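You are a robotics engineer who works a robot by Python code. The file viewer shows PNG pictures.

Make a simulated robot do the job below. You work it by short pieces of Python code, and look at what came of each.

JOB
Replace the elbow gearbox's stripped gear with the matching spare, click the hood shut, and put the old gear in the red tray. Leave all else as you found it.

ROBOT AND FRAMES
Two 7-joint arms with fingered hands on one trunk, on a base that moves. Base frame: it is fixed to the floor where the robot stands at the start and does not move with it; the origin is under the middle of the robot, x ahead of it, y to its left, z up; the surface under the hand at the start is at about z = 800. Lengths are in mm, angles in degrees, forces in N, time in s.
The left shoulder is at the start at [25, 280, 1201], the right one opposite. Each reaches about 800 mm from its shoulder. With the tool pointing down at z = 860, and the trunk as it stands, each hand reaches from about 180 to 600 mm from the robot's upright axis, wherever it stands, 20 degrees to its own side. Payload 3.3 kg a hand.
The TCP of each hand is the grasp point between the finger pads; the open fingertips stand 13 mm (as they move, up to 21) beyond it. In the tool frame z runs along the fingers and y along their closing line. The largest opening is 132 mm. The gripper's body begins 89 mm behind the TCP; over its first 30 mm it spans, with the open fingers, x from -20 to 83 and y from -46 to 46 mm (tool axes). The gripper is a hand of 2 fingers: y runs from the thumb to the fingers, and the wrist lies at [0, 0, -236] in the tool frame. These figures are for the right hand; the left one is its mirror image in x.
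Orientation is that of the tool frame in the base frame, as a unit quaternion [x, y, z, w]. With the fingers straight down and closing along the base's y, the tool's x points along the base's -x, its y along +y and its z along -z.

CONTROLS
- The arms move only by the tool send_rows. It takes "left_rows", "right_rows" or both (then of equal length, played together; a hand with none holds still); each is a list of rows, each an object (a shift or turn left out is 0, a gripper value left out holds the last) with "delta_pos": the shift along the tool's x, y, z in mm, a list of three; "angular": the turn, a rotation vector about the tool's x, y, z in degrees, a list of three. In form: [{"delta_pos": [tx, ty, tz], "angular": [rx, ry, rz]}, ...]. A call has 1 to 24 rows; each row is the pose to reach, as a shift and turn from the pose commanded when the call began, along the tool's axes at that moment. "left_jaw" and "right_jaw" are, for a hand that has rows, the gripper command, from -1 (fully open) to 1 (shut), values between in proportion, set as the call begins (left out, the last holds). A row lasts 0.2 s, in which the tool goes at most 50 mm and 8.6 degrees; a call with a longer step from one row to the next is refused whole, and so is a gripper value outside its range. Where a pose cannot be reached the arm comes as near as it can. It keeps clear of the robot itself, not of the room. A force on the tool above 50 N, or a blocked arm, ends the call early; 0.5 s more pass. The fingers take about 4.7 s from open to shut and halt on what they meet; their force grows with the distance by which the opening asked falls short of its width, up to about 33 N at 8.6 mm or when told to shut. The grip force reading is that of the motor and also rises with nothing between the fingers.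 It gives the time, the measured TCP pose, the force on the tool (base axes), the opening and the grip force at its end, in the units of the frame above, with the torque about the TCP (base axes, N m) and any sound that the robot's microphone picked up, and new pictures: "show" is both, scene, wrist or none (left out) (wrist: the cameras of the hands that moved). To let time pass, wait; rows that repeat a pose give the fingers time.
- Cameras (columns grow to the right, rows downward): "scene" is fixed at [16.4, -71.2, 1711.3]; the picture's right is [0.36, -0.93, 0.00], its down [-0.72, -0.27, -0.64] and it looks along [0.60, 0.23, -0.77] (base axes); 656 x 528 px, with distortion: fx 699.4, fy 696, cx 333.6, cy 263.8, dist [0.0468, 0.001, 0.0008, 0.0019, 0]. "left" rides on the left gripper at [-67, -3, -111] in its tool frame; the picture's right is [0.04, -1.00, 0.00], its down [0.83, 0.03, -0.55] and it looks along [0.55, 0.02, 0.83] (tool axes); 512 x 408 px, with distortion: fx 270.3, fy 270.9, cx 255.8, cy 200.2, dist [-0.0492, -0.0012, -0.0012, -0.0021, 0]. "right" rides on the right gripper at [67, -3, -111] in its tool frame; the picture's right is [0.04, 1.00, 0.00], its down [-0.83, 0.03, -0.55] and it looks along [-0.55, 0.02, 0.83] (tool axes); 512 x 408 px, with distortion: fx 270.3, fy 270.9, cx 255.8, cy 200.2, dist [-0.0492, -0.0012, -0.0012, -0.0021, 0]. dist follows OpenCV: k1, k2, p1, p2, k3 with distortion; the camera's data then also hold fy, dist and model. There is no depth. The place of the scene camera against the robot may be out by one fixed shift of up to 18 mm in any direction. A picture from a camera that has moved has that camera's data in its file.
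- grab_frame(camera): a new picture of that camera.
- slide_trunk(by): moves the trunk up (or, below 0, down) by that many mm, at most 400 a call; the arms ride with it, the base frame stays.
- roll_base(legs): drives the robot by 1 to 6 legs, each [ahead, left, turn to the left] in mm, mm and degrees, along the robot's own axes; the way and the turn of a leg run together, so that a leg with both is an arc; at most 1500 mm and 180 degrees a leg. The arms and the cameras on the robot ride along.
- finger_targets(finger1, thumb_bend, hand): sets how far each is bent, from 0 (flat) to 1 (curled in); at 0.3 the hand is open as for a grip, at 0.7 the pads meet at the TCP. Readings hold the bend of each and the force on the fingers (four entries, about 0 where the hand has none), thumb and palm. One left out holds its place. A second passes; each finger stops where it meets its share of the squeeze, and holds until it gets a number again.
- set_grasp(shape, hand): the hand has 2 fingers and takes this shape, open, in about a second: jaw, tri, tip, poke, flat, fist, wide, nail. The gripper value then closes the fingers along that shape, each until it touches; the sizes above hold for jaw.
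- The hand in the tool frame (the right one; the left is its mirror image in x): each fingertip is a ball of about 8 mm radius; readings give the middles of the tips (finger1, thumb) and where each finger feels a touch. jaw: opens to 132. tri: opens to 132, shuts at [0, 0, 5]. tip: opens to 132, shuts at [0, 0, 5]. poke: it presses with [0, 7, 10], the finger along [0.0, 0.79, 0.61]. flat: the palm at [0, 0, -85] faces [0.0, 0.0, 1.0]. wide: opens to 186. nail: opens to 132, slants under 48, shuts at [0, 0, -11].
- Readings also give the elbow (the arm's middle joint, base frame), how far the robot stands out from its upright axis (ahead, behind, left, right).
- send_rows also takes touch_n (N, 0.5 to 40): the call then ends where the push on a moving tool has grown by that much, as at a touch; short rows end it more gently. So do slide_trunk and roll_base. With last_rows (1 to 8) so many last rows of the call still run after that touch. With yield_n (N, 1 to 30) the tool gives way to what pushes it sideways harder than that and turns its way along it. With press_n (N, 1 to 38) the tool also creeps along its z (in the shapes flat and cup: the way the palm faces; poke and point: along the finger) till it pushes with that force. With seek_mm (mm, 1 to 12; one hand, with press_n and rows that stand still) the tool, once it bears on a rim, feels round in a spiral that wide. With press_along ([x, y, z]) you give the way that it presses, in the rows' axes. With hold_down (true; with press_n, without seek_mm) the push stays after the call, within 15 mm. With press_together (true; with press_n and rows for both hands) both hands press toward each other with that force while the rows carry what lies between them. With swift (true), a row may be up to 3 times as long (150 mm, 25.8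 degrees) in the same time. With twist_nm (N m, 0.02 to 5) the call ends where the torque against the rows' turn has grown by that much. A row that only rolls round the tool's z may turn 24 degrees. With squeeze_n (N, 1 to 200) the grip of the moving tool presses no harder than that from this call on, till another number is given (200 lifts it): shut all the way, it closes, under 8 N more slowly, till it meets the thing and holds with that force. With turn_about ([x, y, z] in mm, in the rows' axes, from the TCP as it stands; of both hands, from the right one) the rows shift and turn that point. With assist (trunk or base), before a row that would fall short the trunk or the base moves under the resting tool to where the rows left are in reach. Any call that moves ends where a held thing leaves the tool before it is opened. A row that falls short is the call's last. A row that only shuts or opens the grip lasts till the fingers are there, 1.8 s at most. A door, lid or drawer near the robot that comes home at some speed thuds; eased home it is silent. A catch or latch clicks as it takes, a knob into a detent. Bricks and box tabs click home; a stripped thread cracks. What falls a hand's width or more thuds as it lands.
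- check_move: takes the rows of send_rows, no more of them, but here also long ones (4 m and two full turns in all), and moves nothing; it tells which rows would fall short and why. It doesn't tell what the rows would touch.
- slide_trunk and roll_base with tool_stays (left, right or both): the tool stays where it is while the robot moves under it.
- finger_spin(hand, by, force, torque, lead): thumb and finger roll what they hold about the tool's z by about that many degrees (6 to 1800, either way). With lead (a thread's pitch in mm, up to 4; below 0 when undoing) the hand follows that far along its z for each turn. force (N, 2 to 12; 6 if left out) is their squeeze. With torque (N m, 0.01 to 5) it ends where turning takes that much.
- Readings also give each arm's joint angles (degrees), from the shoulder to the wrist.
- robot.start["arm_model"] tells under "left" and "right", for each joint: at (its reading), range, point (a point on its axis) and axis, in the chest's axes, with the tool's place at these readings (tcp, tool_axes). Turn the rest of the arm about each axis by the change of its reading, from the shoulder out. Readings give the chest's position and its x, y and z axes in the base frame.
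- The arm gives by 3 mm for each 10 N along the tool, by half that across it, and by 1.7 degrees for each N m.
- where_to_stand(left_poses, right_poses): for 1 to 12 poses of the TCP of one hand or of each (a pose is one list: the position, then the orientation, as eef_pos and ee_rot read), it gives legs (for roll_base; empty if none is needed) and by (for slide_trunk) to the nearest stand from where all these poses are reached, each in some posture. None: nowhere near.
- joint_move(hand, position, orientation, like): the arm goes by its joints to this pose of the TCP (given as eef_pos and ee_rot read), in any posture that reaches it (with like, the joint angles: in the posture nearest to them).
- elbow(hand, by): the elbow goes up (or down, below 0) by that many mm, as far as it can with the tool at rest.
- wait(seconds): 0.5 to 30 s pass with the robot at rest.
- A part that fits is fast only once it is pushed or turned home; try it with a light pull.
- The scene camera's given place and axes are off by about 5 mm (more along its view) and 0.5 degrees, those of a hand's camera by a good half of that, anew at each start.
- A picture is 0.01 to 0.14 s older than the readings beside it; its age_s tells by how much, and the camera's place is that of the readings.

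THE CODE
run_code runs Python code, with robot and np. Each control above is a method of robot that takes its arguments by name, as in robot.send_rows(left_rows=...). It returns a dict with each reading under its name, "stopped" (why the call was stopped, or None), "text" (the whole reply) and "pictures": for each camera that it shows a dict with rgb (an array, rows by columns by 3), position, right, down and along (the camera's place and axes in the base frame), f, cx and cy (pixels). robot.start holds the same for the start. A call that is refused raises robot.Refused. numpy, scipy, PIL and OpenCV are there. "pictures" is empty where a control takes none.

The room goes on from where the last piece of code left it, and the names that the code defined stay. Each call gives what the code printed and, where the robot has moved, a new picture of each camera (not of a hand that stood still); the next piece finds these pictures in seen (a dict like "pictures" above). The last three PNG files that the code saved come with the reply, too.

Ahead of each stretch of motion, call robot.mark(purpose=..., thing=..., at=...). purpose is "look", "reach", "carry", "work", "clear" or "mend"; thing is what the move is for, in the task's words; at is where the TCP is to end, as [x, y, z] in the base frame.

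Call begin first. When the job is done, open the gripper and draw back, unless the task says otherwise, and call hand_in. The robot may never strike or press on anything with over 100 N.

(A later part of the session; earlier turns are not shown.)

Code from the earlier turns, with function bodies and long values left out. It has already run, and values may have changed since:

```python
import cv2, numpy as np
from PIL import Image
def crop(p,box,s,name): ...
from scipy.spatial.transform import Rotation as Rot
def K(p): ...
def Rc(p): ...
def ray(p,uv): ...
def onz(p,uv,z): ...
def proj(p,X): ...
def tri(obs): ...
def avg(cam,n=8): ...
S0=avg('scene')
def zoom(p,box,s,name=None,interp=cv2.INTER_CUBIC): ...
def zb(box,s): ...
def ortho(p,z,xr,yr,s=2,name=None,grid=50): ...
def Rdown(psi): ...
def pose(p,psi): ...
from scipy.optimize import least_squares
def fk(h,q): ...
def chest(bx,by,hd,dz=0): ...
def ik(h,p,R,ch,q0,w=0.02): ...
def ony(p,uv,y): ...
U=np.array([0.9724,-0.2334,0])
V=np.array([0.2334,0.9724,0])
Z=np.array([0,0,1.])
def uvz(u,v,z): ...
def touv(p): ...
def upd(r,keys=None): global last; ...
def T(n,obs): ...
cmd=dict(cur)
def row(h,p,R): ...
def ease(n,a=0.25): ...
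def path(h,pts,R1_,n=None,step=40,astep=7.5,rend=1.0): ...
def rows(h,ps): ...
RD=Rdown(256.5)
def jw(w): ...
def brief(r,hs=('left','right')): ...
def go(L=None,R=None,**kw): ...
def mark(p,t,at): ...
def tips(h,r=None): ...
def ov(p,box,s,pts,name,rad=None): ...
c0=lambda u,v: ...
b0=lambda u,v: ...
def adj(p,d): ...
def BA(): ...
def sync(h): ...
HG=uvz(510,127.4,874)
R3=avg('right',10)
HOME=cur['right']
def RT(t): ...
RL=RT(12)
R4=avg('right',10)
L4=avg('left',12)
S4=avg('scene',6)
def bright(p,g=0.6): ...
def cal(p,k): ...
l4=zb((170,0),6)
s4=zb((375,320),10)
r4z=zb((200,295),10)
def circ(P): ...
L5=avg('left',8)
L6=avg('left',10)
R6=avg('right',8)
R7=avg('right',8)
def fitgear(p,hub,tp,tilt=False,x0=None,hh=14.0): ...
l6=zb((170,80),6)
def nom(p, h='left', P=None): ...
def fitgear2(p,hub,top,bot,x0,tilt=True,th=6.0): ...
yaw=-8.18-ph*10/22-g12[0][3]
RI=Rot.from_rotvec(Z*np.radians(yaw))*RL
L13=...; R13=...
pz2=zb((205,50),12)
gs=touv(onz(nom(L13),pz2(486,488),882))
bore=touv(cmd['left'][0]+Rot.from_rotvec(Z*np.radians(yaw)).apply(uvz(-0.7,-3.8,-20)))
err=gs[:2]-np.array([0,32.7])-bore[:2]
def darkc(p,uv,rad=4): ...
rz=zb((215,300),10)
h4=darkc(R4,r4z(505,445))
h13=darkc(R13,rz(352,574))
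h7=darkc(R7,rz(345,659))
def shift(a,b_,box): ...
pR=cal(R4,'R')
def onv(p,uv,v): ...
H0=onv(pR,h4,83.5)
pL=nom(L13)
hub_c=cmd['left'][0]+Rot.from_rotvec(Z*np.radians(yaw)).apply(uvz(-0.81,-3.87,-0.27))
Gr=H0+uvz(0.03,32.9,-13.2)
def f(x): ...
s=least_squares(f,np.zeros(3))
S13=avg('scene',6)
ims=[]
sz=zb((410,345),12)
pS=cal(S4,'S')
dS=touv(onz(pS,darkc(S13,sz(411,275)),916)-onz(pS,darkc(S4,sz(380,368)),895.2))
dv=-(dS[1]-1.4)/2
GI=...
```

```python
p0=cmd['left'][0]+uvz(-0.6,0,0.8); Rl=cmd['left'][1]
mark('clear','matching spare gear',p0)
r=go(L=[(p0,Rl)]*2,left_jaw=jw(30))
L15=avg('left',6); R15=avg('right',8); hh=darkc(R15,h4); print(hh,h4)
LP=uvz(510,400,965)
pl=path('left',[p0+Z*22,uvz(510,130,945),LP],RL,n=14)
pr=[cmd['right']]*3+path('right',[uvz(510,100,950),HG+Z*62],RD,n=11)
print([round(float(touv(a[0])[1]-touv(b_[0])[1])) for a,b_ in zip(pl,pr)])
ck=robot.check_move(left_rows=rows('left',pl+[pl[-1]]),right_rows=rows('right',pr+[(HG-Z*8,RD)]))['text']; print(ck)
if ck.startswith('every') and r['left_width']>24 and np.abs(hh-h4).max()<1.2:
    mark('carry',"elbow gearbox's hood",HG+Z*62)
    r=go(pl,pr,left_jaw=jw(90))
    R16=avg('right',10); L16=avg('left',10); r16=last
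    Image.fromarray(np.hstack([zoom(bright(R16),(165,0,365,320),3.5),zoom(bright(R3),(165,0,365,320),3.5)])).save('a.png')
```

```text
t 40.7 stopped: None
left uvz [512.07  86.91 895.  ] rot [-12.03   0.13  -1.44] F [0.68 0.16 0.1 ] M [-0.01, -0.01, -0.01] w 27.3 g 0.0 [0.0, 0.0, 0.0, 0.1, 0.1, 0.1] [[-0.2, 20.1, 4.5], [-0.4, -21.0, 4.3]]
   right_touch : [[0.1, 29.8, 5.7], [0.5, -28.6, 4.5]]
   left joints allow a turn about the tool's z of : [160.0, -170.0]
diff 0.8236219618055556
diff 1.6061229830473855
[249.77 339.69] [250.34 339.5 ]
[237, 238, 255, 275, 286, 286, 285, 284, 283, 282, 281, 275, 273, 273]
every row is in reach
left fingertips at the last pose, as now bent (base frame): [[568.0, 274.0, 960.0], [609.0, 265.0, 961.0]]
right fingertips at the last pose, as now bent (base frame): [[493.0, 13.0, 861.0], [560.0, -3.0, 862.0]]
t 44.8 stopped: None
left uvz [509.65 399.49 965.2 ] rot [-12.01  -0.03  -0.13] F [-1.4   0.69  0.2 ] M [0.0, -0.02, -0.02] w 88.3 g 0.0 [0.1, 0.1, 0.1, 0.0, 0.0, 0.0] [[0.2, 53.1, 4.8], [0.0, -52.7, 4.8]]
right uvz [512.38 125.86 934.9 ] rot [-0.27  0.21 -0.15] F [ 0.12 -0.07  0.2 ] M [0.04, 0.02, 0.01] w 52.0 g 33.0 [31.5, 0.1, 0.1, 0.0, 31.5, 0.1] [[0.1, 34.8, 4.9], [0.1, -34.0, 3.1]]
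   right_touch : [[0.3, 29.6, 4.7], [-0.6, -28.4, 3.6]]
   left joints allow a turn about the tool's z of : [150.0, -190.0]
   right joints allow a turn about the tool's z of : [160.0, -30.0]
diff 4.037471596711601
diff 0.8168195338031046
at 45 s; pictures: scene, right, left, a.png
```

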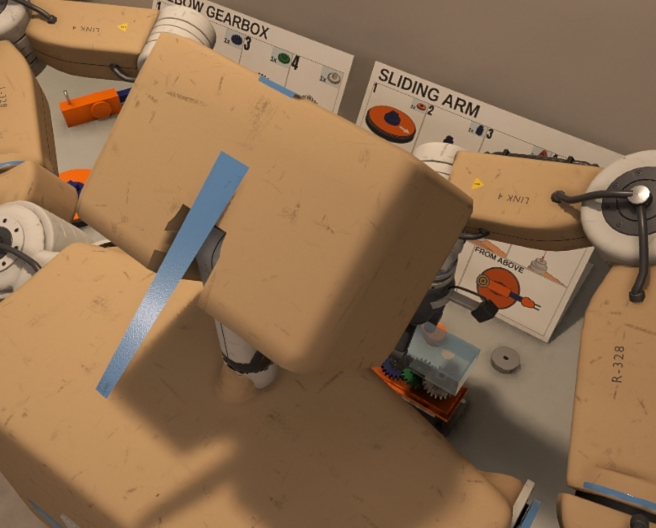

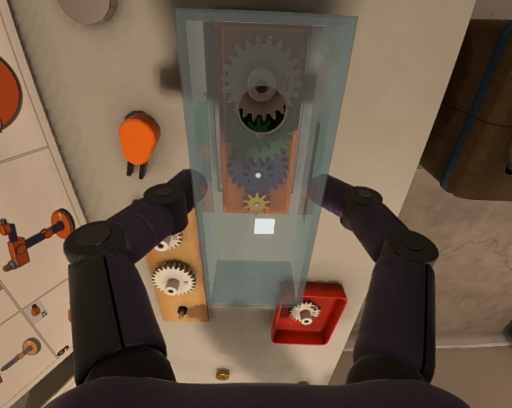

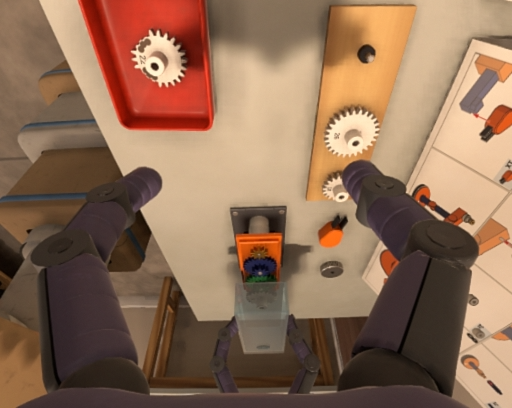

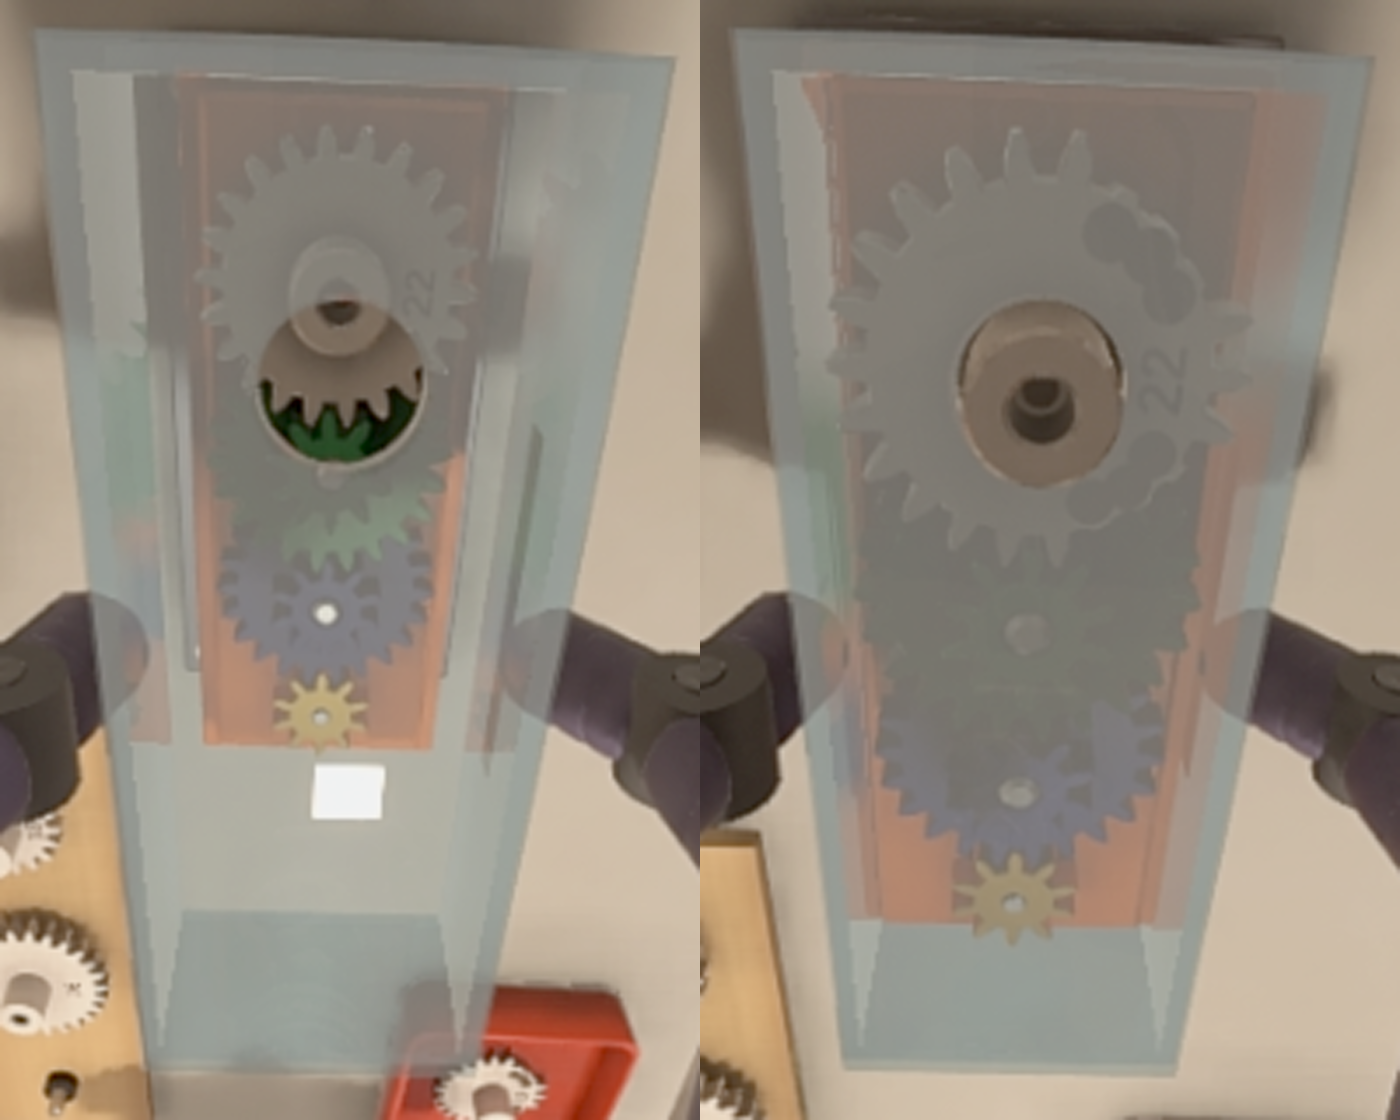

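```python
az=zb((165,0),3.5)
def brightc(p,uv,rad=3):
    g=p['rgb'].astype(float)[:,:,2]; u0,v0=int(round(uv[0])),int(round(uv[1])); w=g[v0-rad:v0+rad+1,u0-rad:u0+rad+1]
    m=np.clip(w-(w.min()+w.max())/2,0,None); yy,xx=np.mgrid[-rad:rad+1,-rad:rad+1]; return np.array([u0+(m*xx).sum()/m.sum(),v0+(m*yy).sum()/m.sum()])
p3=cal(R3,'R')
ref={'hub':onz(p3,az(339,410),895),'green':onz(p3,az(324,634),882),'blue':onz(p3,az(317,793),874),'yellow':onz(p3,az(314,904),865)}
def offs(p,o):
    p=cal(p,'R')
    def f(x):
        q=dict(p); q['position']=p3['position']+uvz(*x); return np.concatenate([proj(q,ref[k])[0]-o[k] for k in o])
    s=least_squares(f,[0,0,30.]); dR=Rc(p)@Rc(p3).T
    hood=HOME[0]-20*Z; print('res',s.fun,'rot',touv(np.degrees(Rot.from_matrix(dR).as_rotvec())))
    return touv(p3['position']+uvz(*s.x)+dR@(hood-p3['position'])-hood)
e=offs(R16,{'hub':az(338,303),'green':az(331,474),'blue':az(326,613),'yellow':az(320,717)}); print(e)
if np.abs(e[:2]).max()<3.5:
    HG2=HG-uvz(e[0],e[1],0)*0.7
    mark('carry',"elbow gearbox's hood",HG2)
    r=go(R=[(HG2+Z*d,RD) for d in (54,46,38,30,22,16,12)],touch_n=5)
    R17=avg('right',10); r17=last
    Image.fromarray(np.hstack([zoom(bright(R17),(165,0,365,320),3.5),zoom(bright(R3),(165,0,365,320),3.5)])).save('a.png')
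```

```text
res [ 0.61 -0.05 -0.4   0.32 -0.6  -0.48  0.26  0.2 ] rot [-0.04  0.29 -0.09]
[ 1.59 -1.76 61.9 ]
t 47.3 stopped: None
right uvz [509.4  128.03 885.  ] rot [-0.36  0.28  0.01] F [ 0.16  1.07 -0.9 ] M [0.04, -0.02, 0.01] w 52.0 g 33.9 [31.6, 0.1, 0.0, 0.0, 31.4, 0.0] [[0.1, 34.8, 4.9], [0.1, -34.0, 3.1]]
   right_touch : [[0.7, 29.3, 5.2], [-0.2, -28.8, 3.1]]
   right joints allow a turn about the tool's z of : [160.0, -10.0]
diff 7.377356834660947
at 47 s; pictures: scene, right, a.png
```

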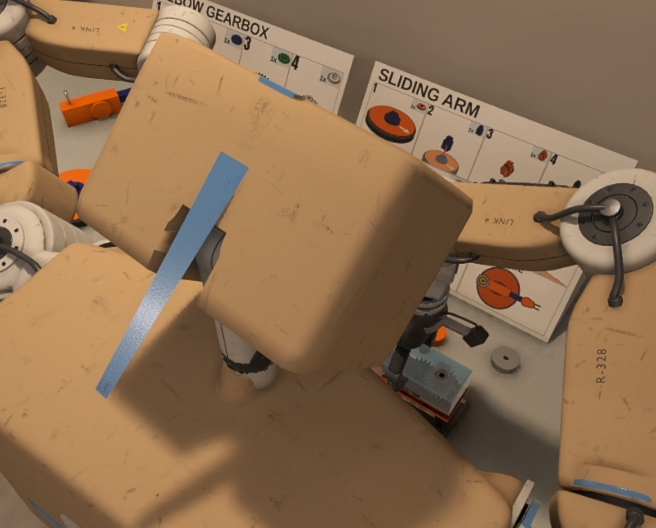

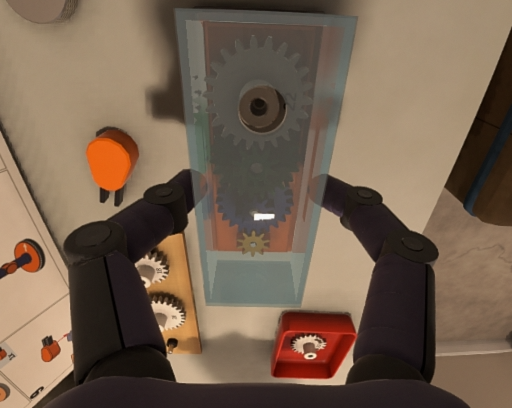

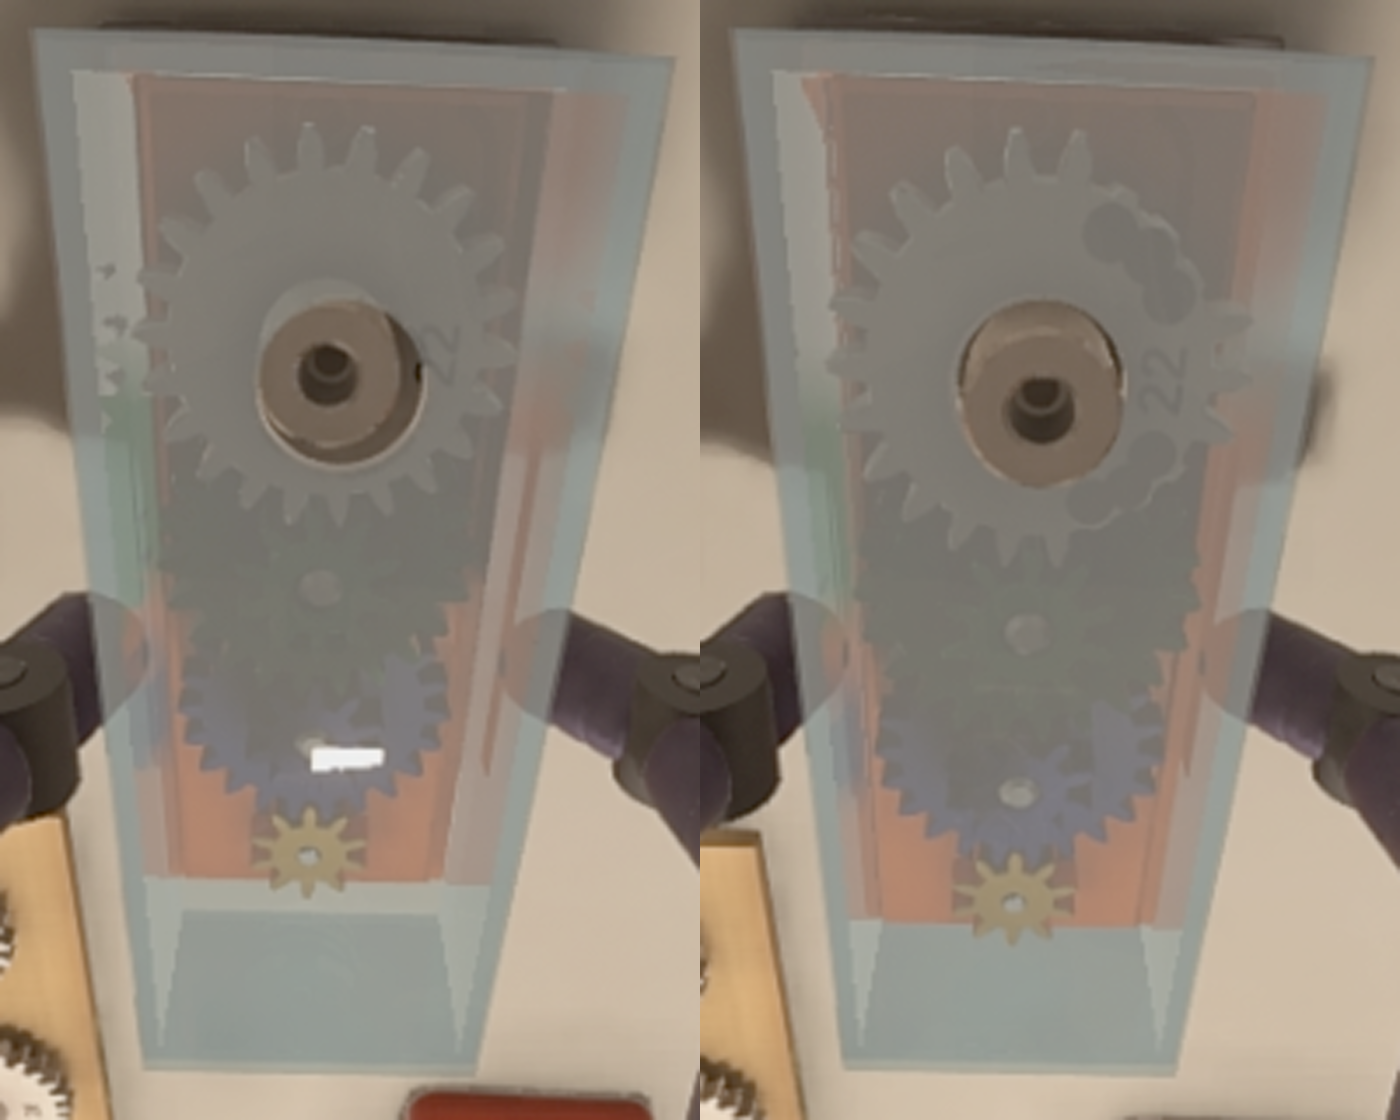

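```python
e=offs(R17,{'hub':az(328,372),'green':az(318,587),'yellow':az(308,857)}); print(e)
e2=offs(R17,{'green':az(318,587),'yellow':az(308,857)}); print(e2)
e=(e+e2)/2
if np.abs(e[:2]).max()<2.2:
    HG3=HG2-uvz(e[0],e[1],e[2]-12); print(touv(HG3))
    mark('work',"elbow gearbox's hood",HG3)
    r=go(R=[(HG3+Z*d,RD) for d in (10.5,8,6,4,2.5,1,-0.5,-2,-3.5,-5,-6.5)],touch_n=18)
    R18=avg('right',10); r18=last
    Image.fromarray(np.hstack([zoom(bright(R18),(165,0,365,320),3.5),zoom(bright(R3),(165,0,365,320),3.5)])).save('a.png')
```

```text
res [ 0.05 -0.03 -0.37  0.06  0.42 -0.04] rot [-0.27  0.28 -0.1 ]
[-1.01  0.25 12.33]
res [-0.33 -0.01  0.45  0.01] rot [-0.27  0.28 -0.1 ]
[-0.99  0.39 12.13]
[509.9  128.32 873.77]
t 49.7 stopped: None
right uvz [510.32 128.04 871.1 ] rot [-0.25  0.05  0.01] F [-0.21 -1.28 15.9 ] M [-0.06, -0.08, 0.03] w 52.0 g 32.8 [34.3, 0.1, 0.0, 0.0, 34.2, 0.0] [[0.1, 34.1, 4.0], [0.1, -34.0, 3.1]]
   right_touch : [[0.4, 29.7, 3.4], [0.4, -28.4, 4.6]]
   right joints allow a turn about the tool's z of : [160.0, 0.0]
   heard : snap
diff 9.857037313623366
at 50 s; pictures: scene, right, a.png
```

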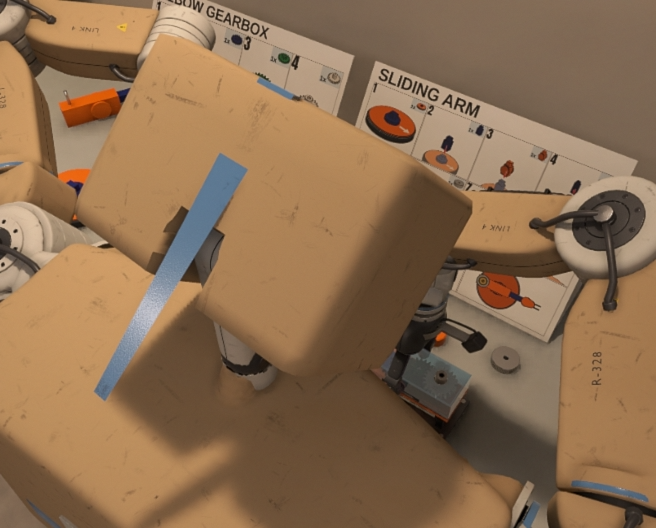

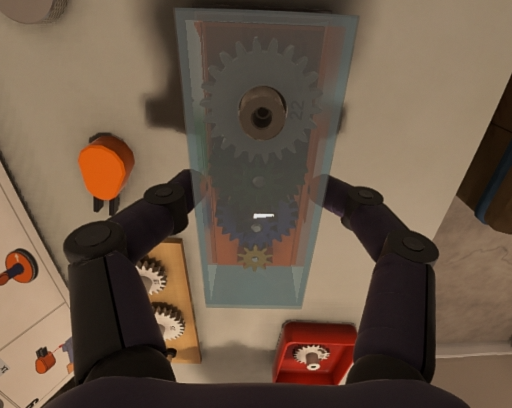

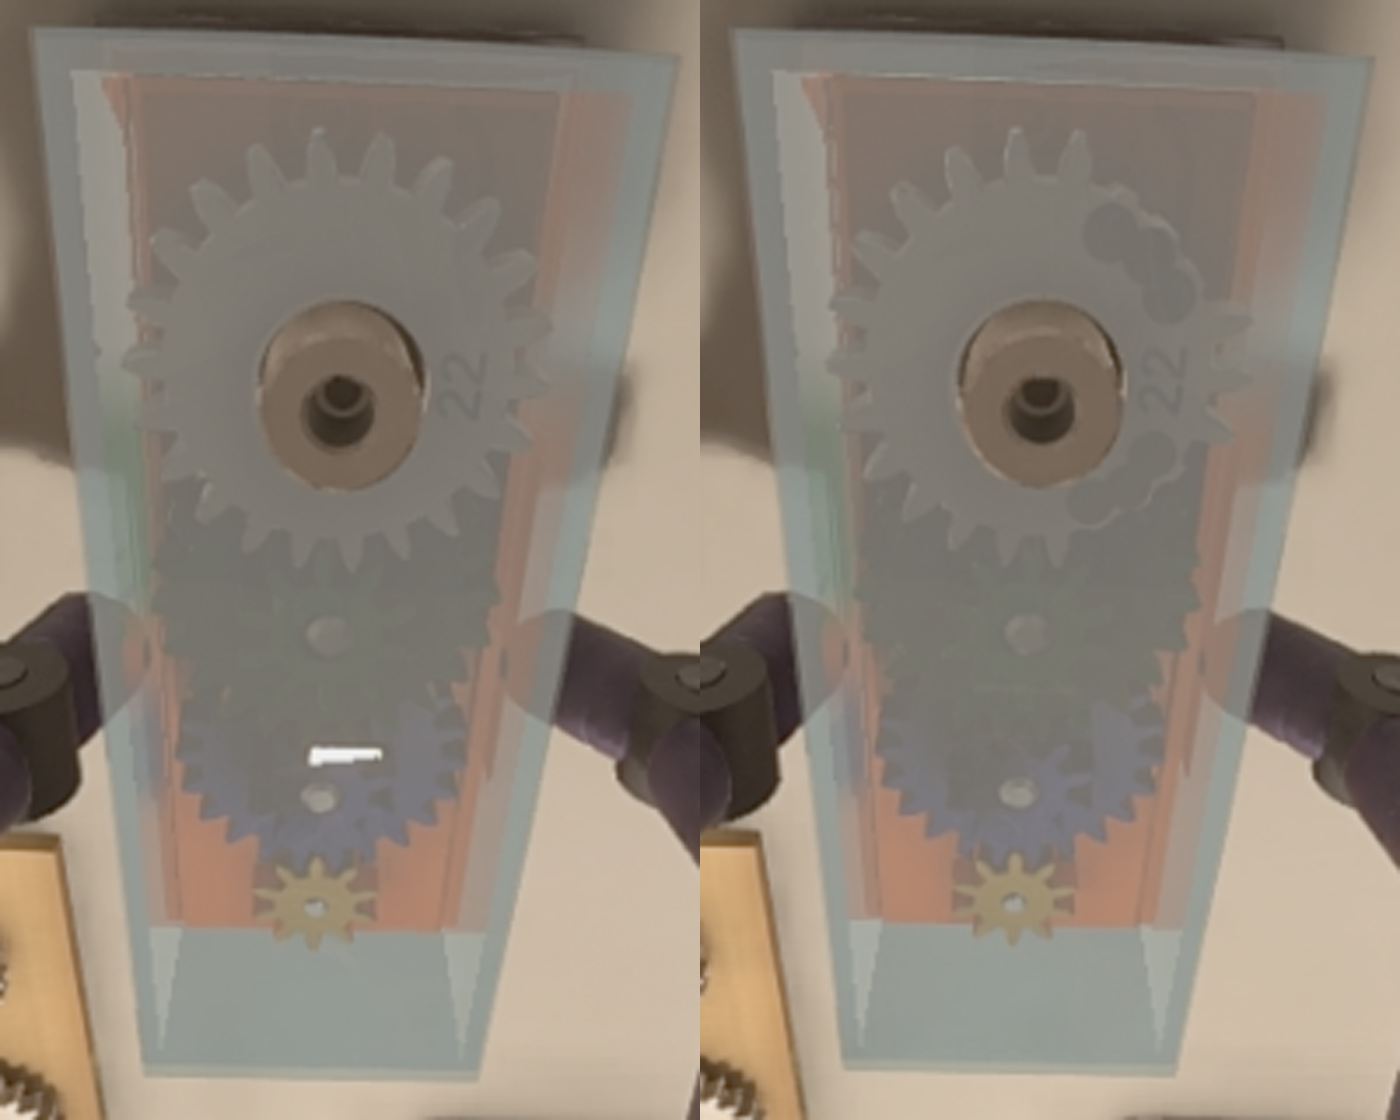

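```python
mark('work',"elbow gearbox's hood",HG3+Z*0.6)
r=go(R=[(HG3+Z*d,RD) for d in (-3,-0.5,0.6,0.6,0.6)])
```

```text
t 50.8 stopped: None
right uvz [509.04 128.66 873.8 ] rot [-0.27  0.21  0.01] F [-2.68  0.9  -3.9 ] M [0.01, -0.02, 0.0] w 52.0 g 33.2 [34.5, 0.1, 0.0, 0.0, 32.2, 0.1] [[0.4, 33.2, 5.4], [0.1, -34.0, 3.1]]
   left_mean force : [-0.24, 0.14, -0.18]
   right_mean force : [-1.7, 2.25, -4.53]
   right_touch : [[-0.2, 28.8, 5.3], [-0.6, -28.2, 4.8]]
   right joints allow a turn about the tool's z of : [160.0, -10.0]
at 51 s; pictures: scene
```

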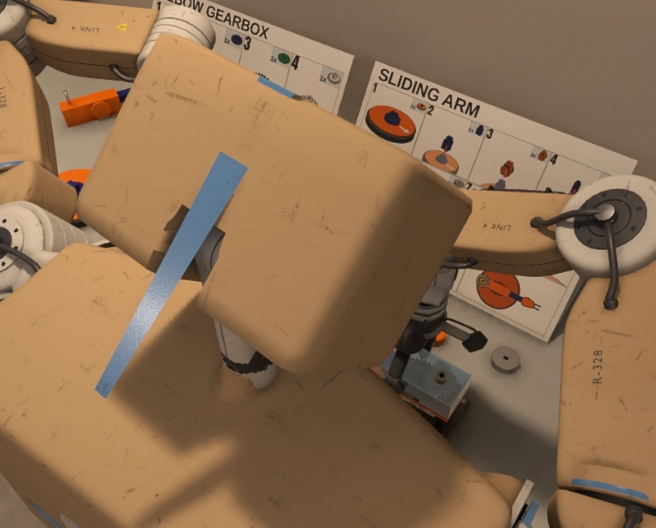

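```python
END=uvz(490,-90,1000)
mark('clear',"elbow gearbox's hood",END)
r=go(R=[(HG3-Z*0.8,RD)]*2,right_jaw=jw(78))
if r['right_width']>66:
    r=go(R=path('right',[HG3+Z*30,uvz(508,105,950),END],RD,n=10),right_jaw=-1)
R19=avg('right',10); L19=avg('left',10); S19=avg('scene',6)
Image.fromarray(np.hstack([zoom(S19,(370,310,530,450),4.5),zoom(S0,(370,310,530,450),4.5)])).save('a.png')
zoom(R19,(160,180,350,380),5.5,'b.png'); zoom(L19,(70,0,430,330),3.3,'c.png');
```

```text
t 51.7 stopped: None
right uvz [511.26 127.96 873.2 ] rot [-0.27  0.21 -0.06] F [ 0.22 -0.05 -0.7 ] M [-0.01, -0.03, -0.01] w 74.3 g 0.0 [0.1, 0.0, 0.0, 0.0, 0.1, 0.0] [[-0.1, 46.5, 5.9], [0.0, -45.9, 3.8]]
   right joints allow a turn about the tool's z of : [160.0, 0.0]
t 54.9 stopped: None
right uvz [ 492.02  -89.64 1001.  ] rot [-0.27  0.21  0.01] F [ 0.77 -0.23  0.4 ] M [0.01, -0.03, -0.02] w 131.0 g 0.0 [0.0, 0.0, 0.1, 0.0, 0.1, 0.0] [[-0.7, 73.9, 5.0], [-0.3, -74.7, 5.1]]
   right joints allow a turn about the tool's z of : [160.0, -180.0]
diff 4.9293555964052285
diff 8.808335248161764
diff 0.8168585627617639
at 55 s; pictures: scene, right, a.png, b.png, c.png
```

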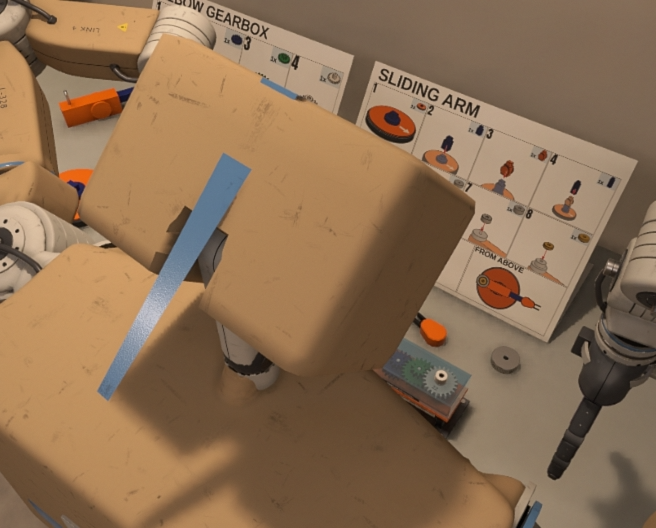

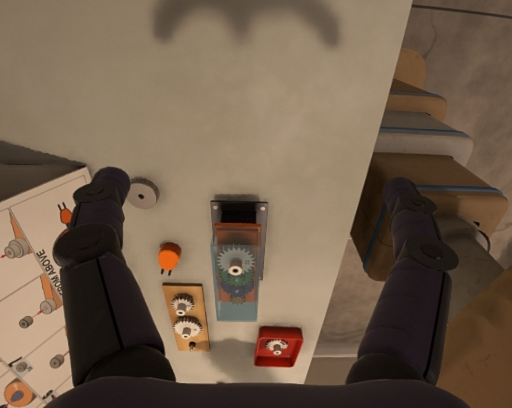

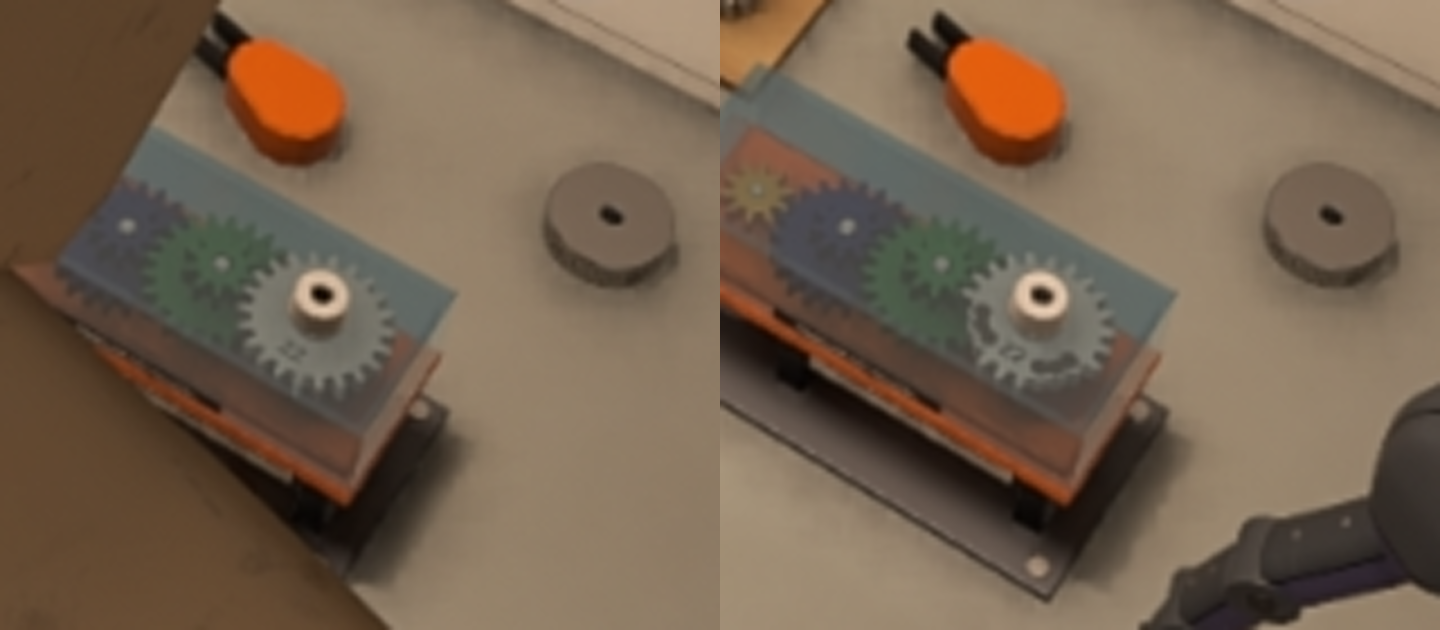

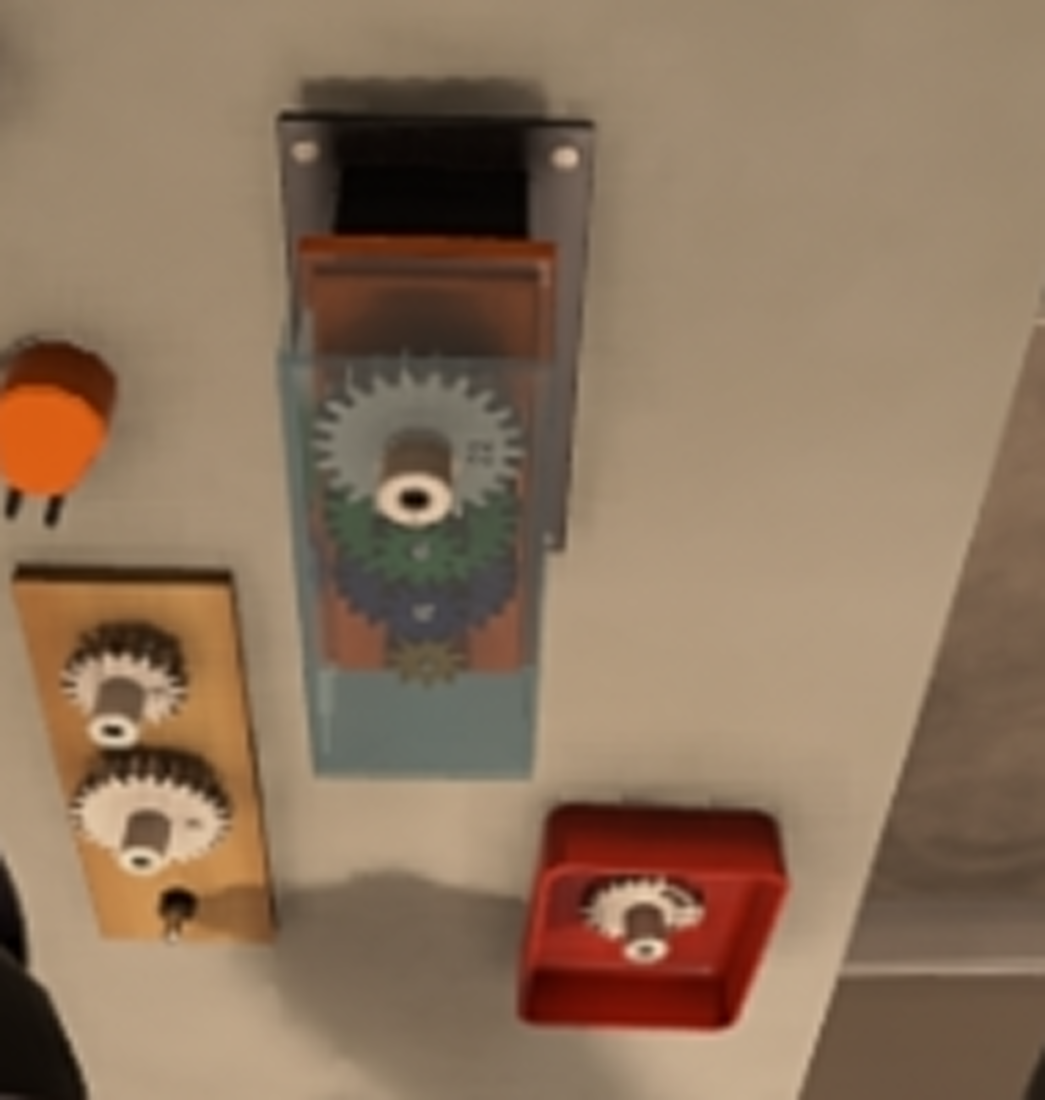

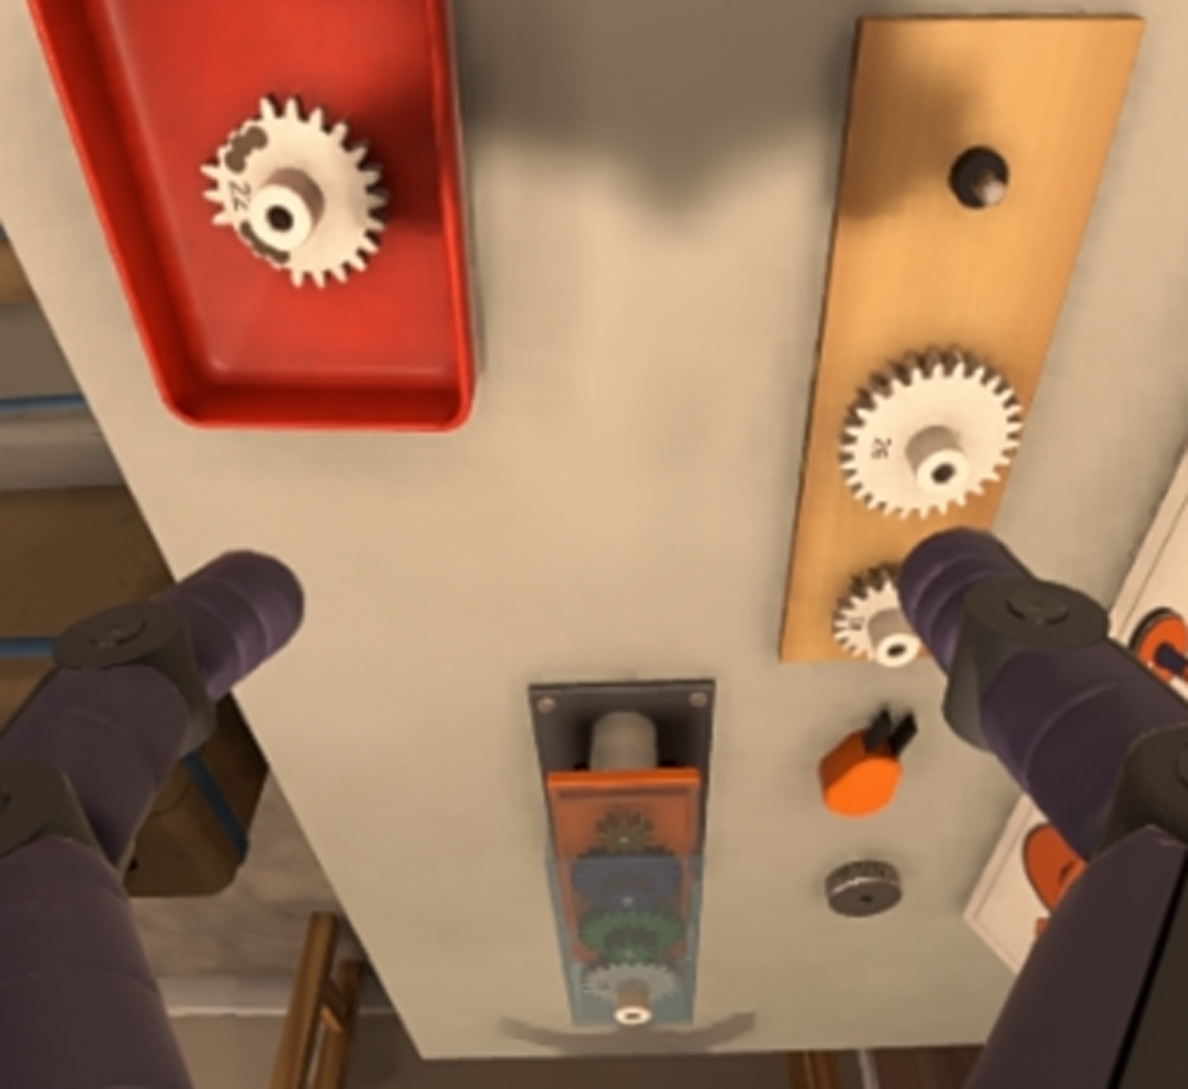

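Request:
hand_in()

```text
Handed in.
```

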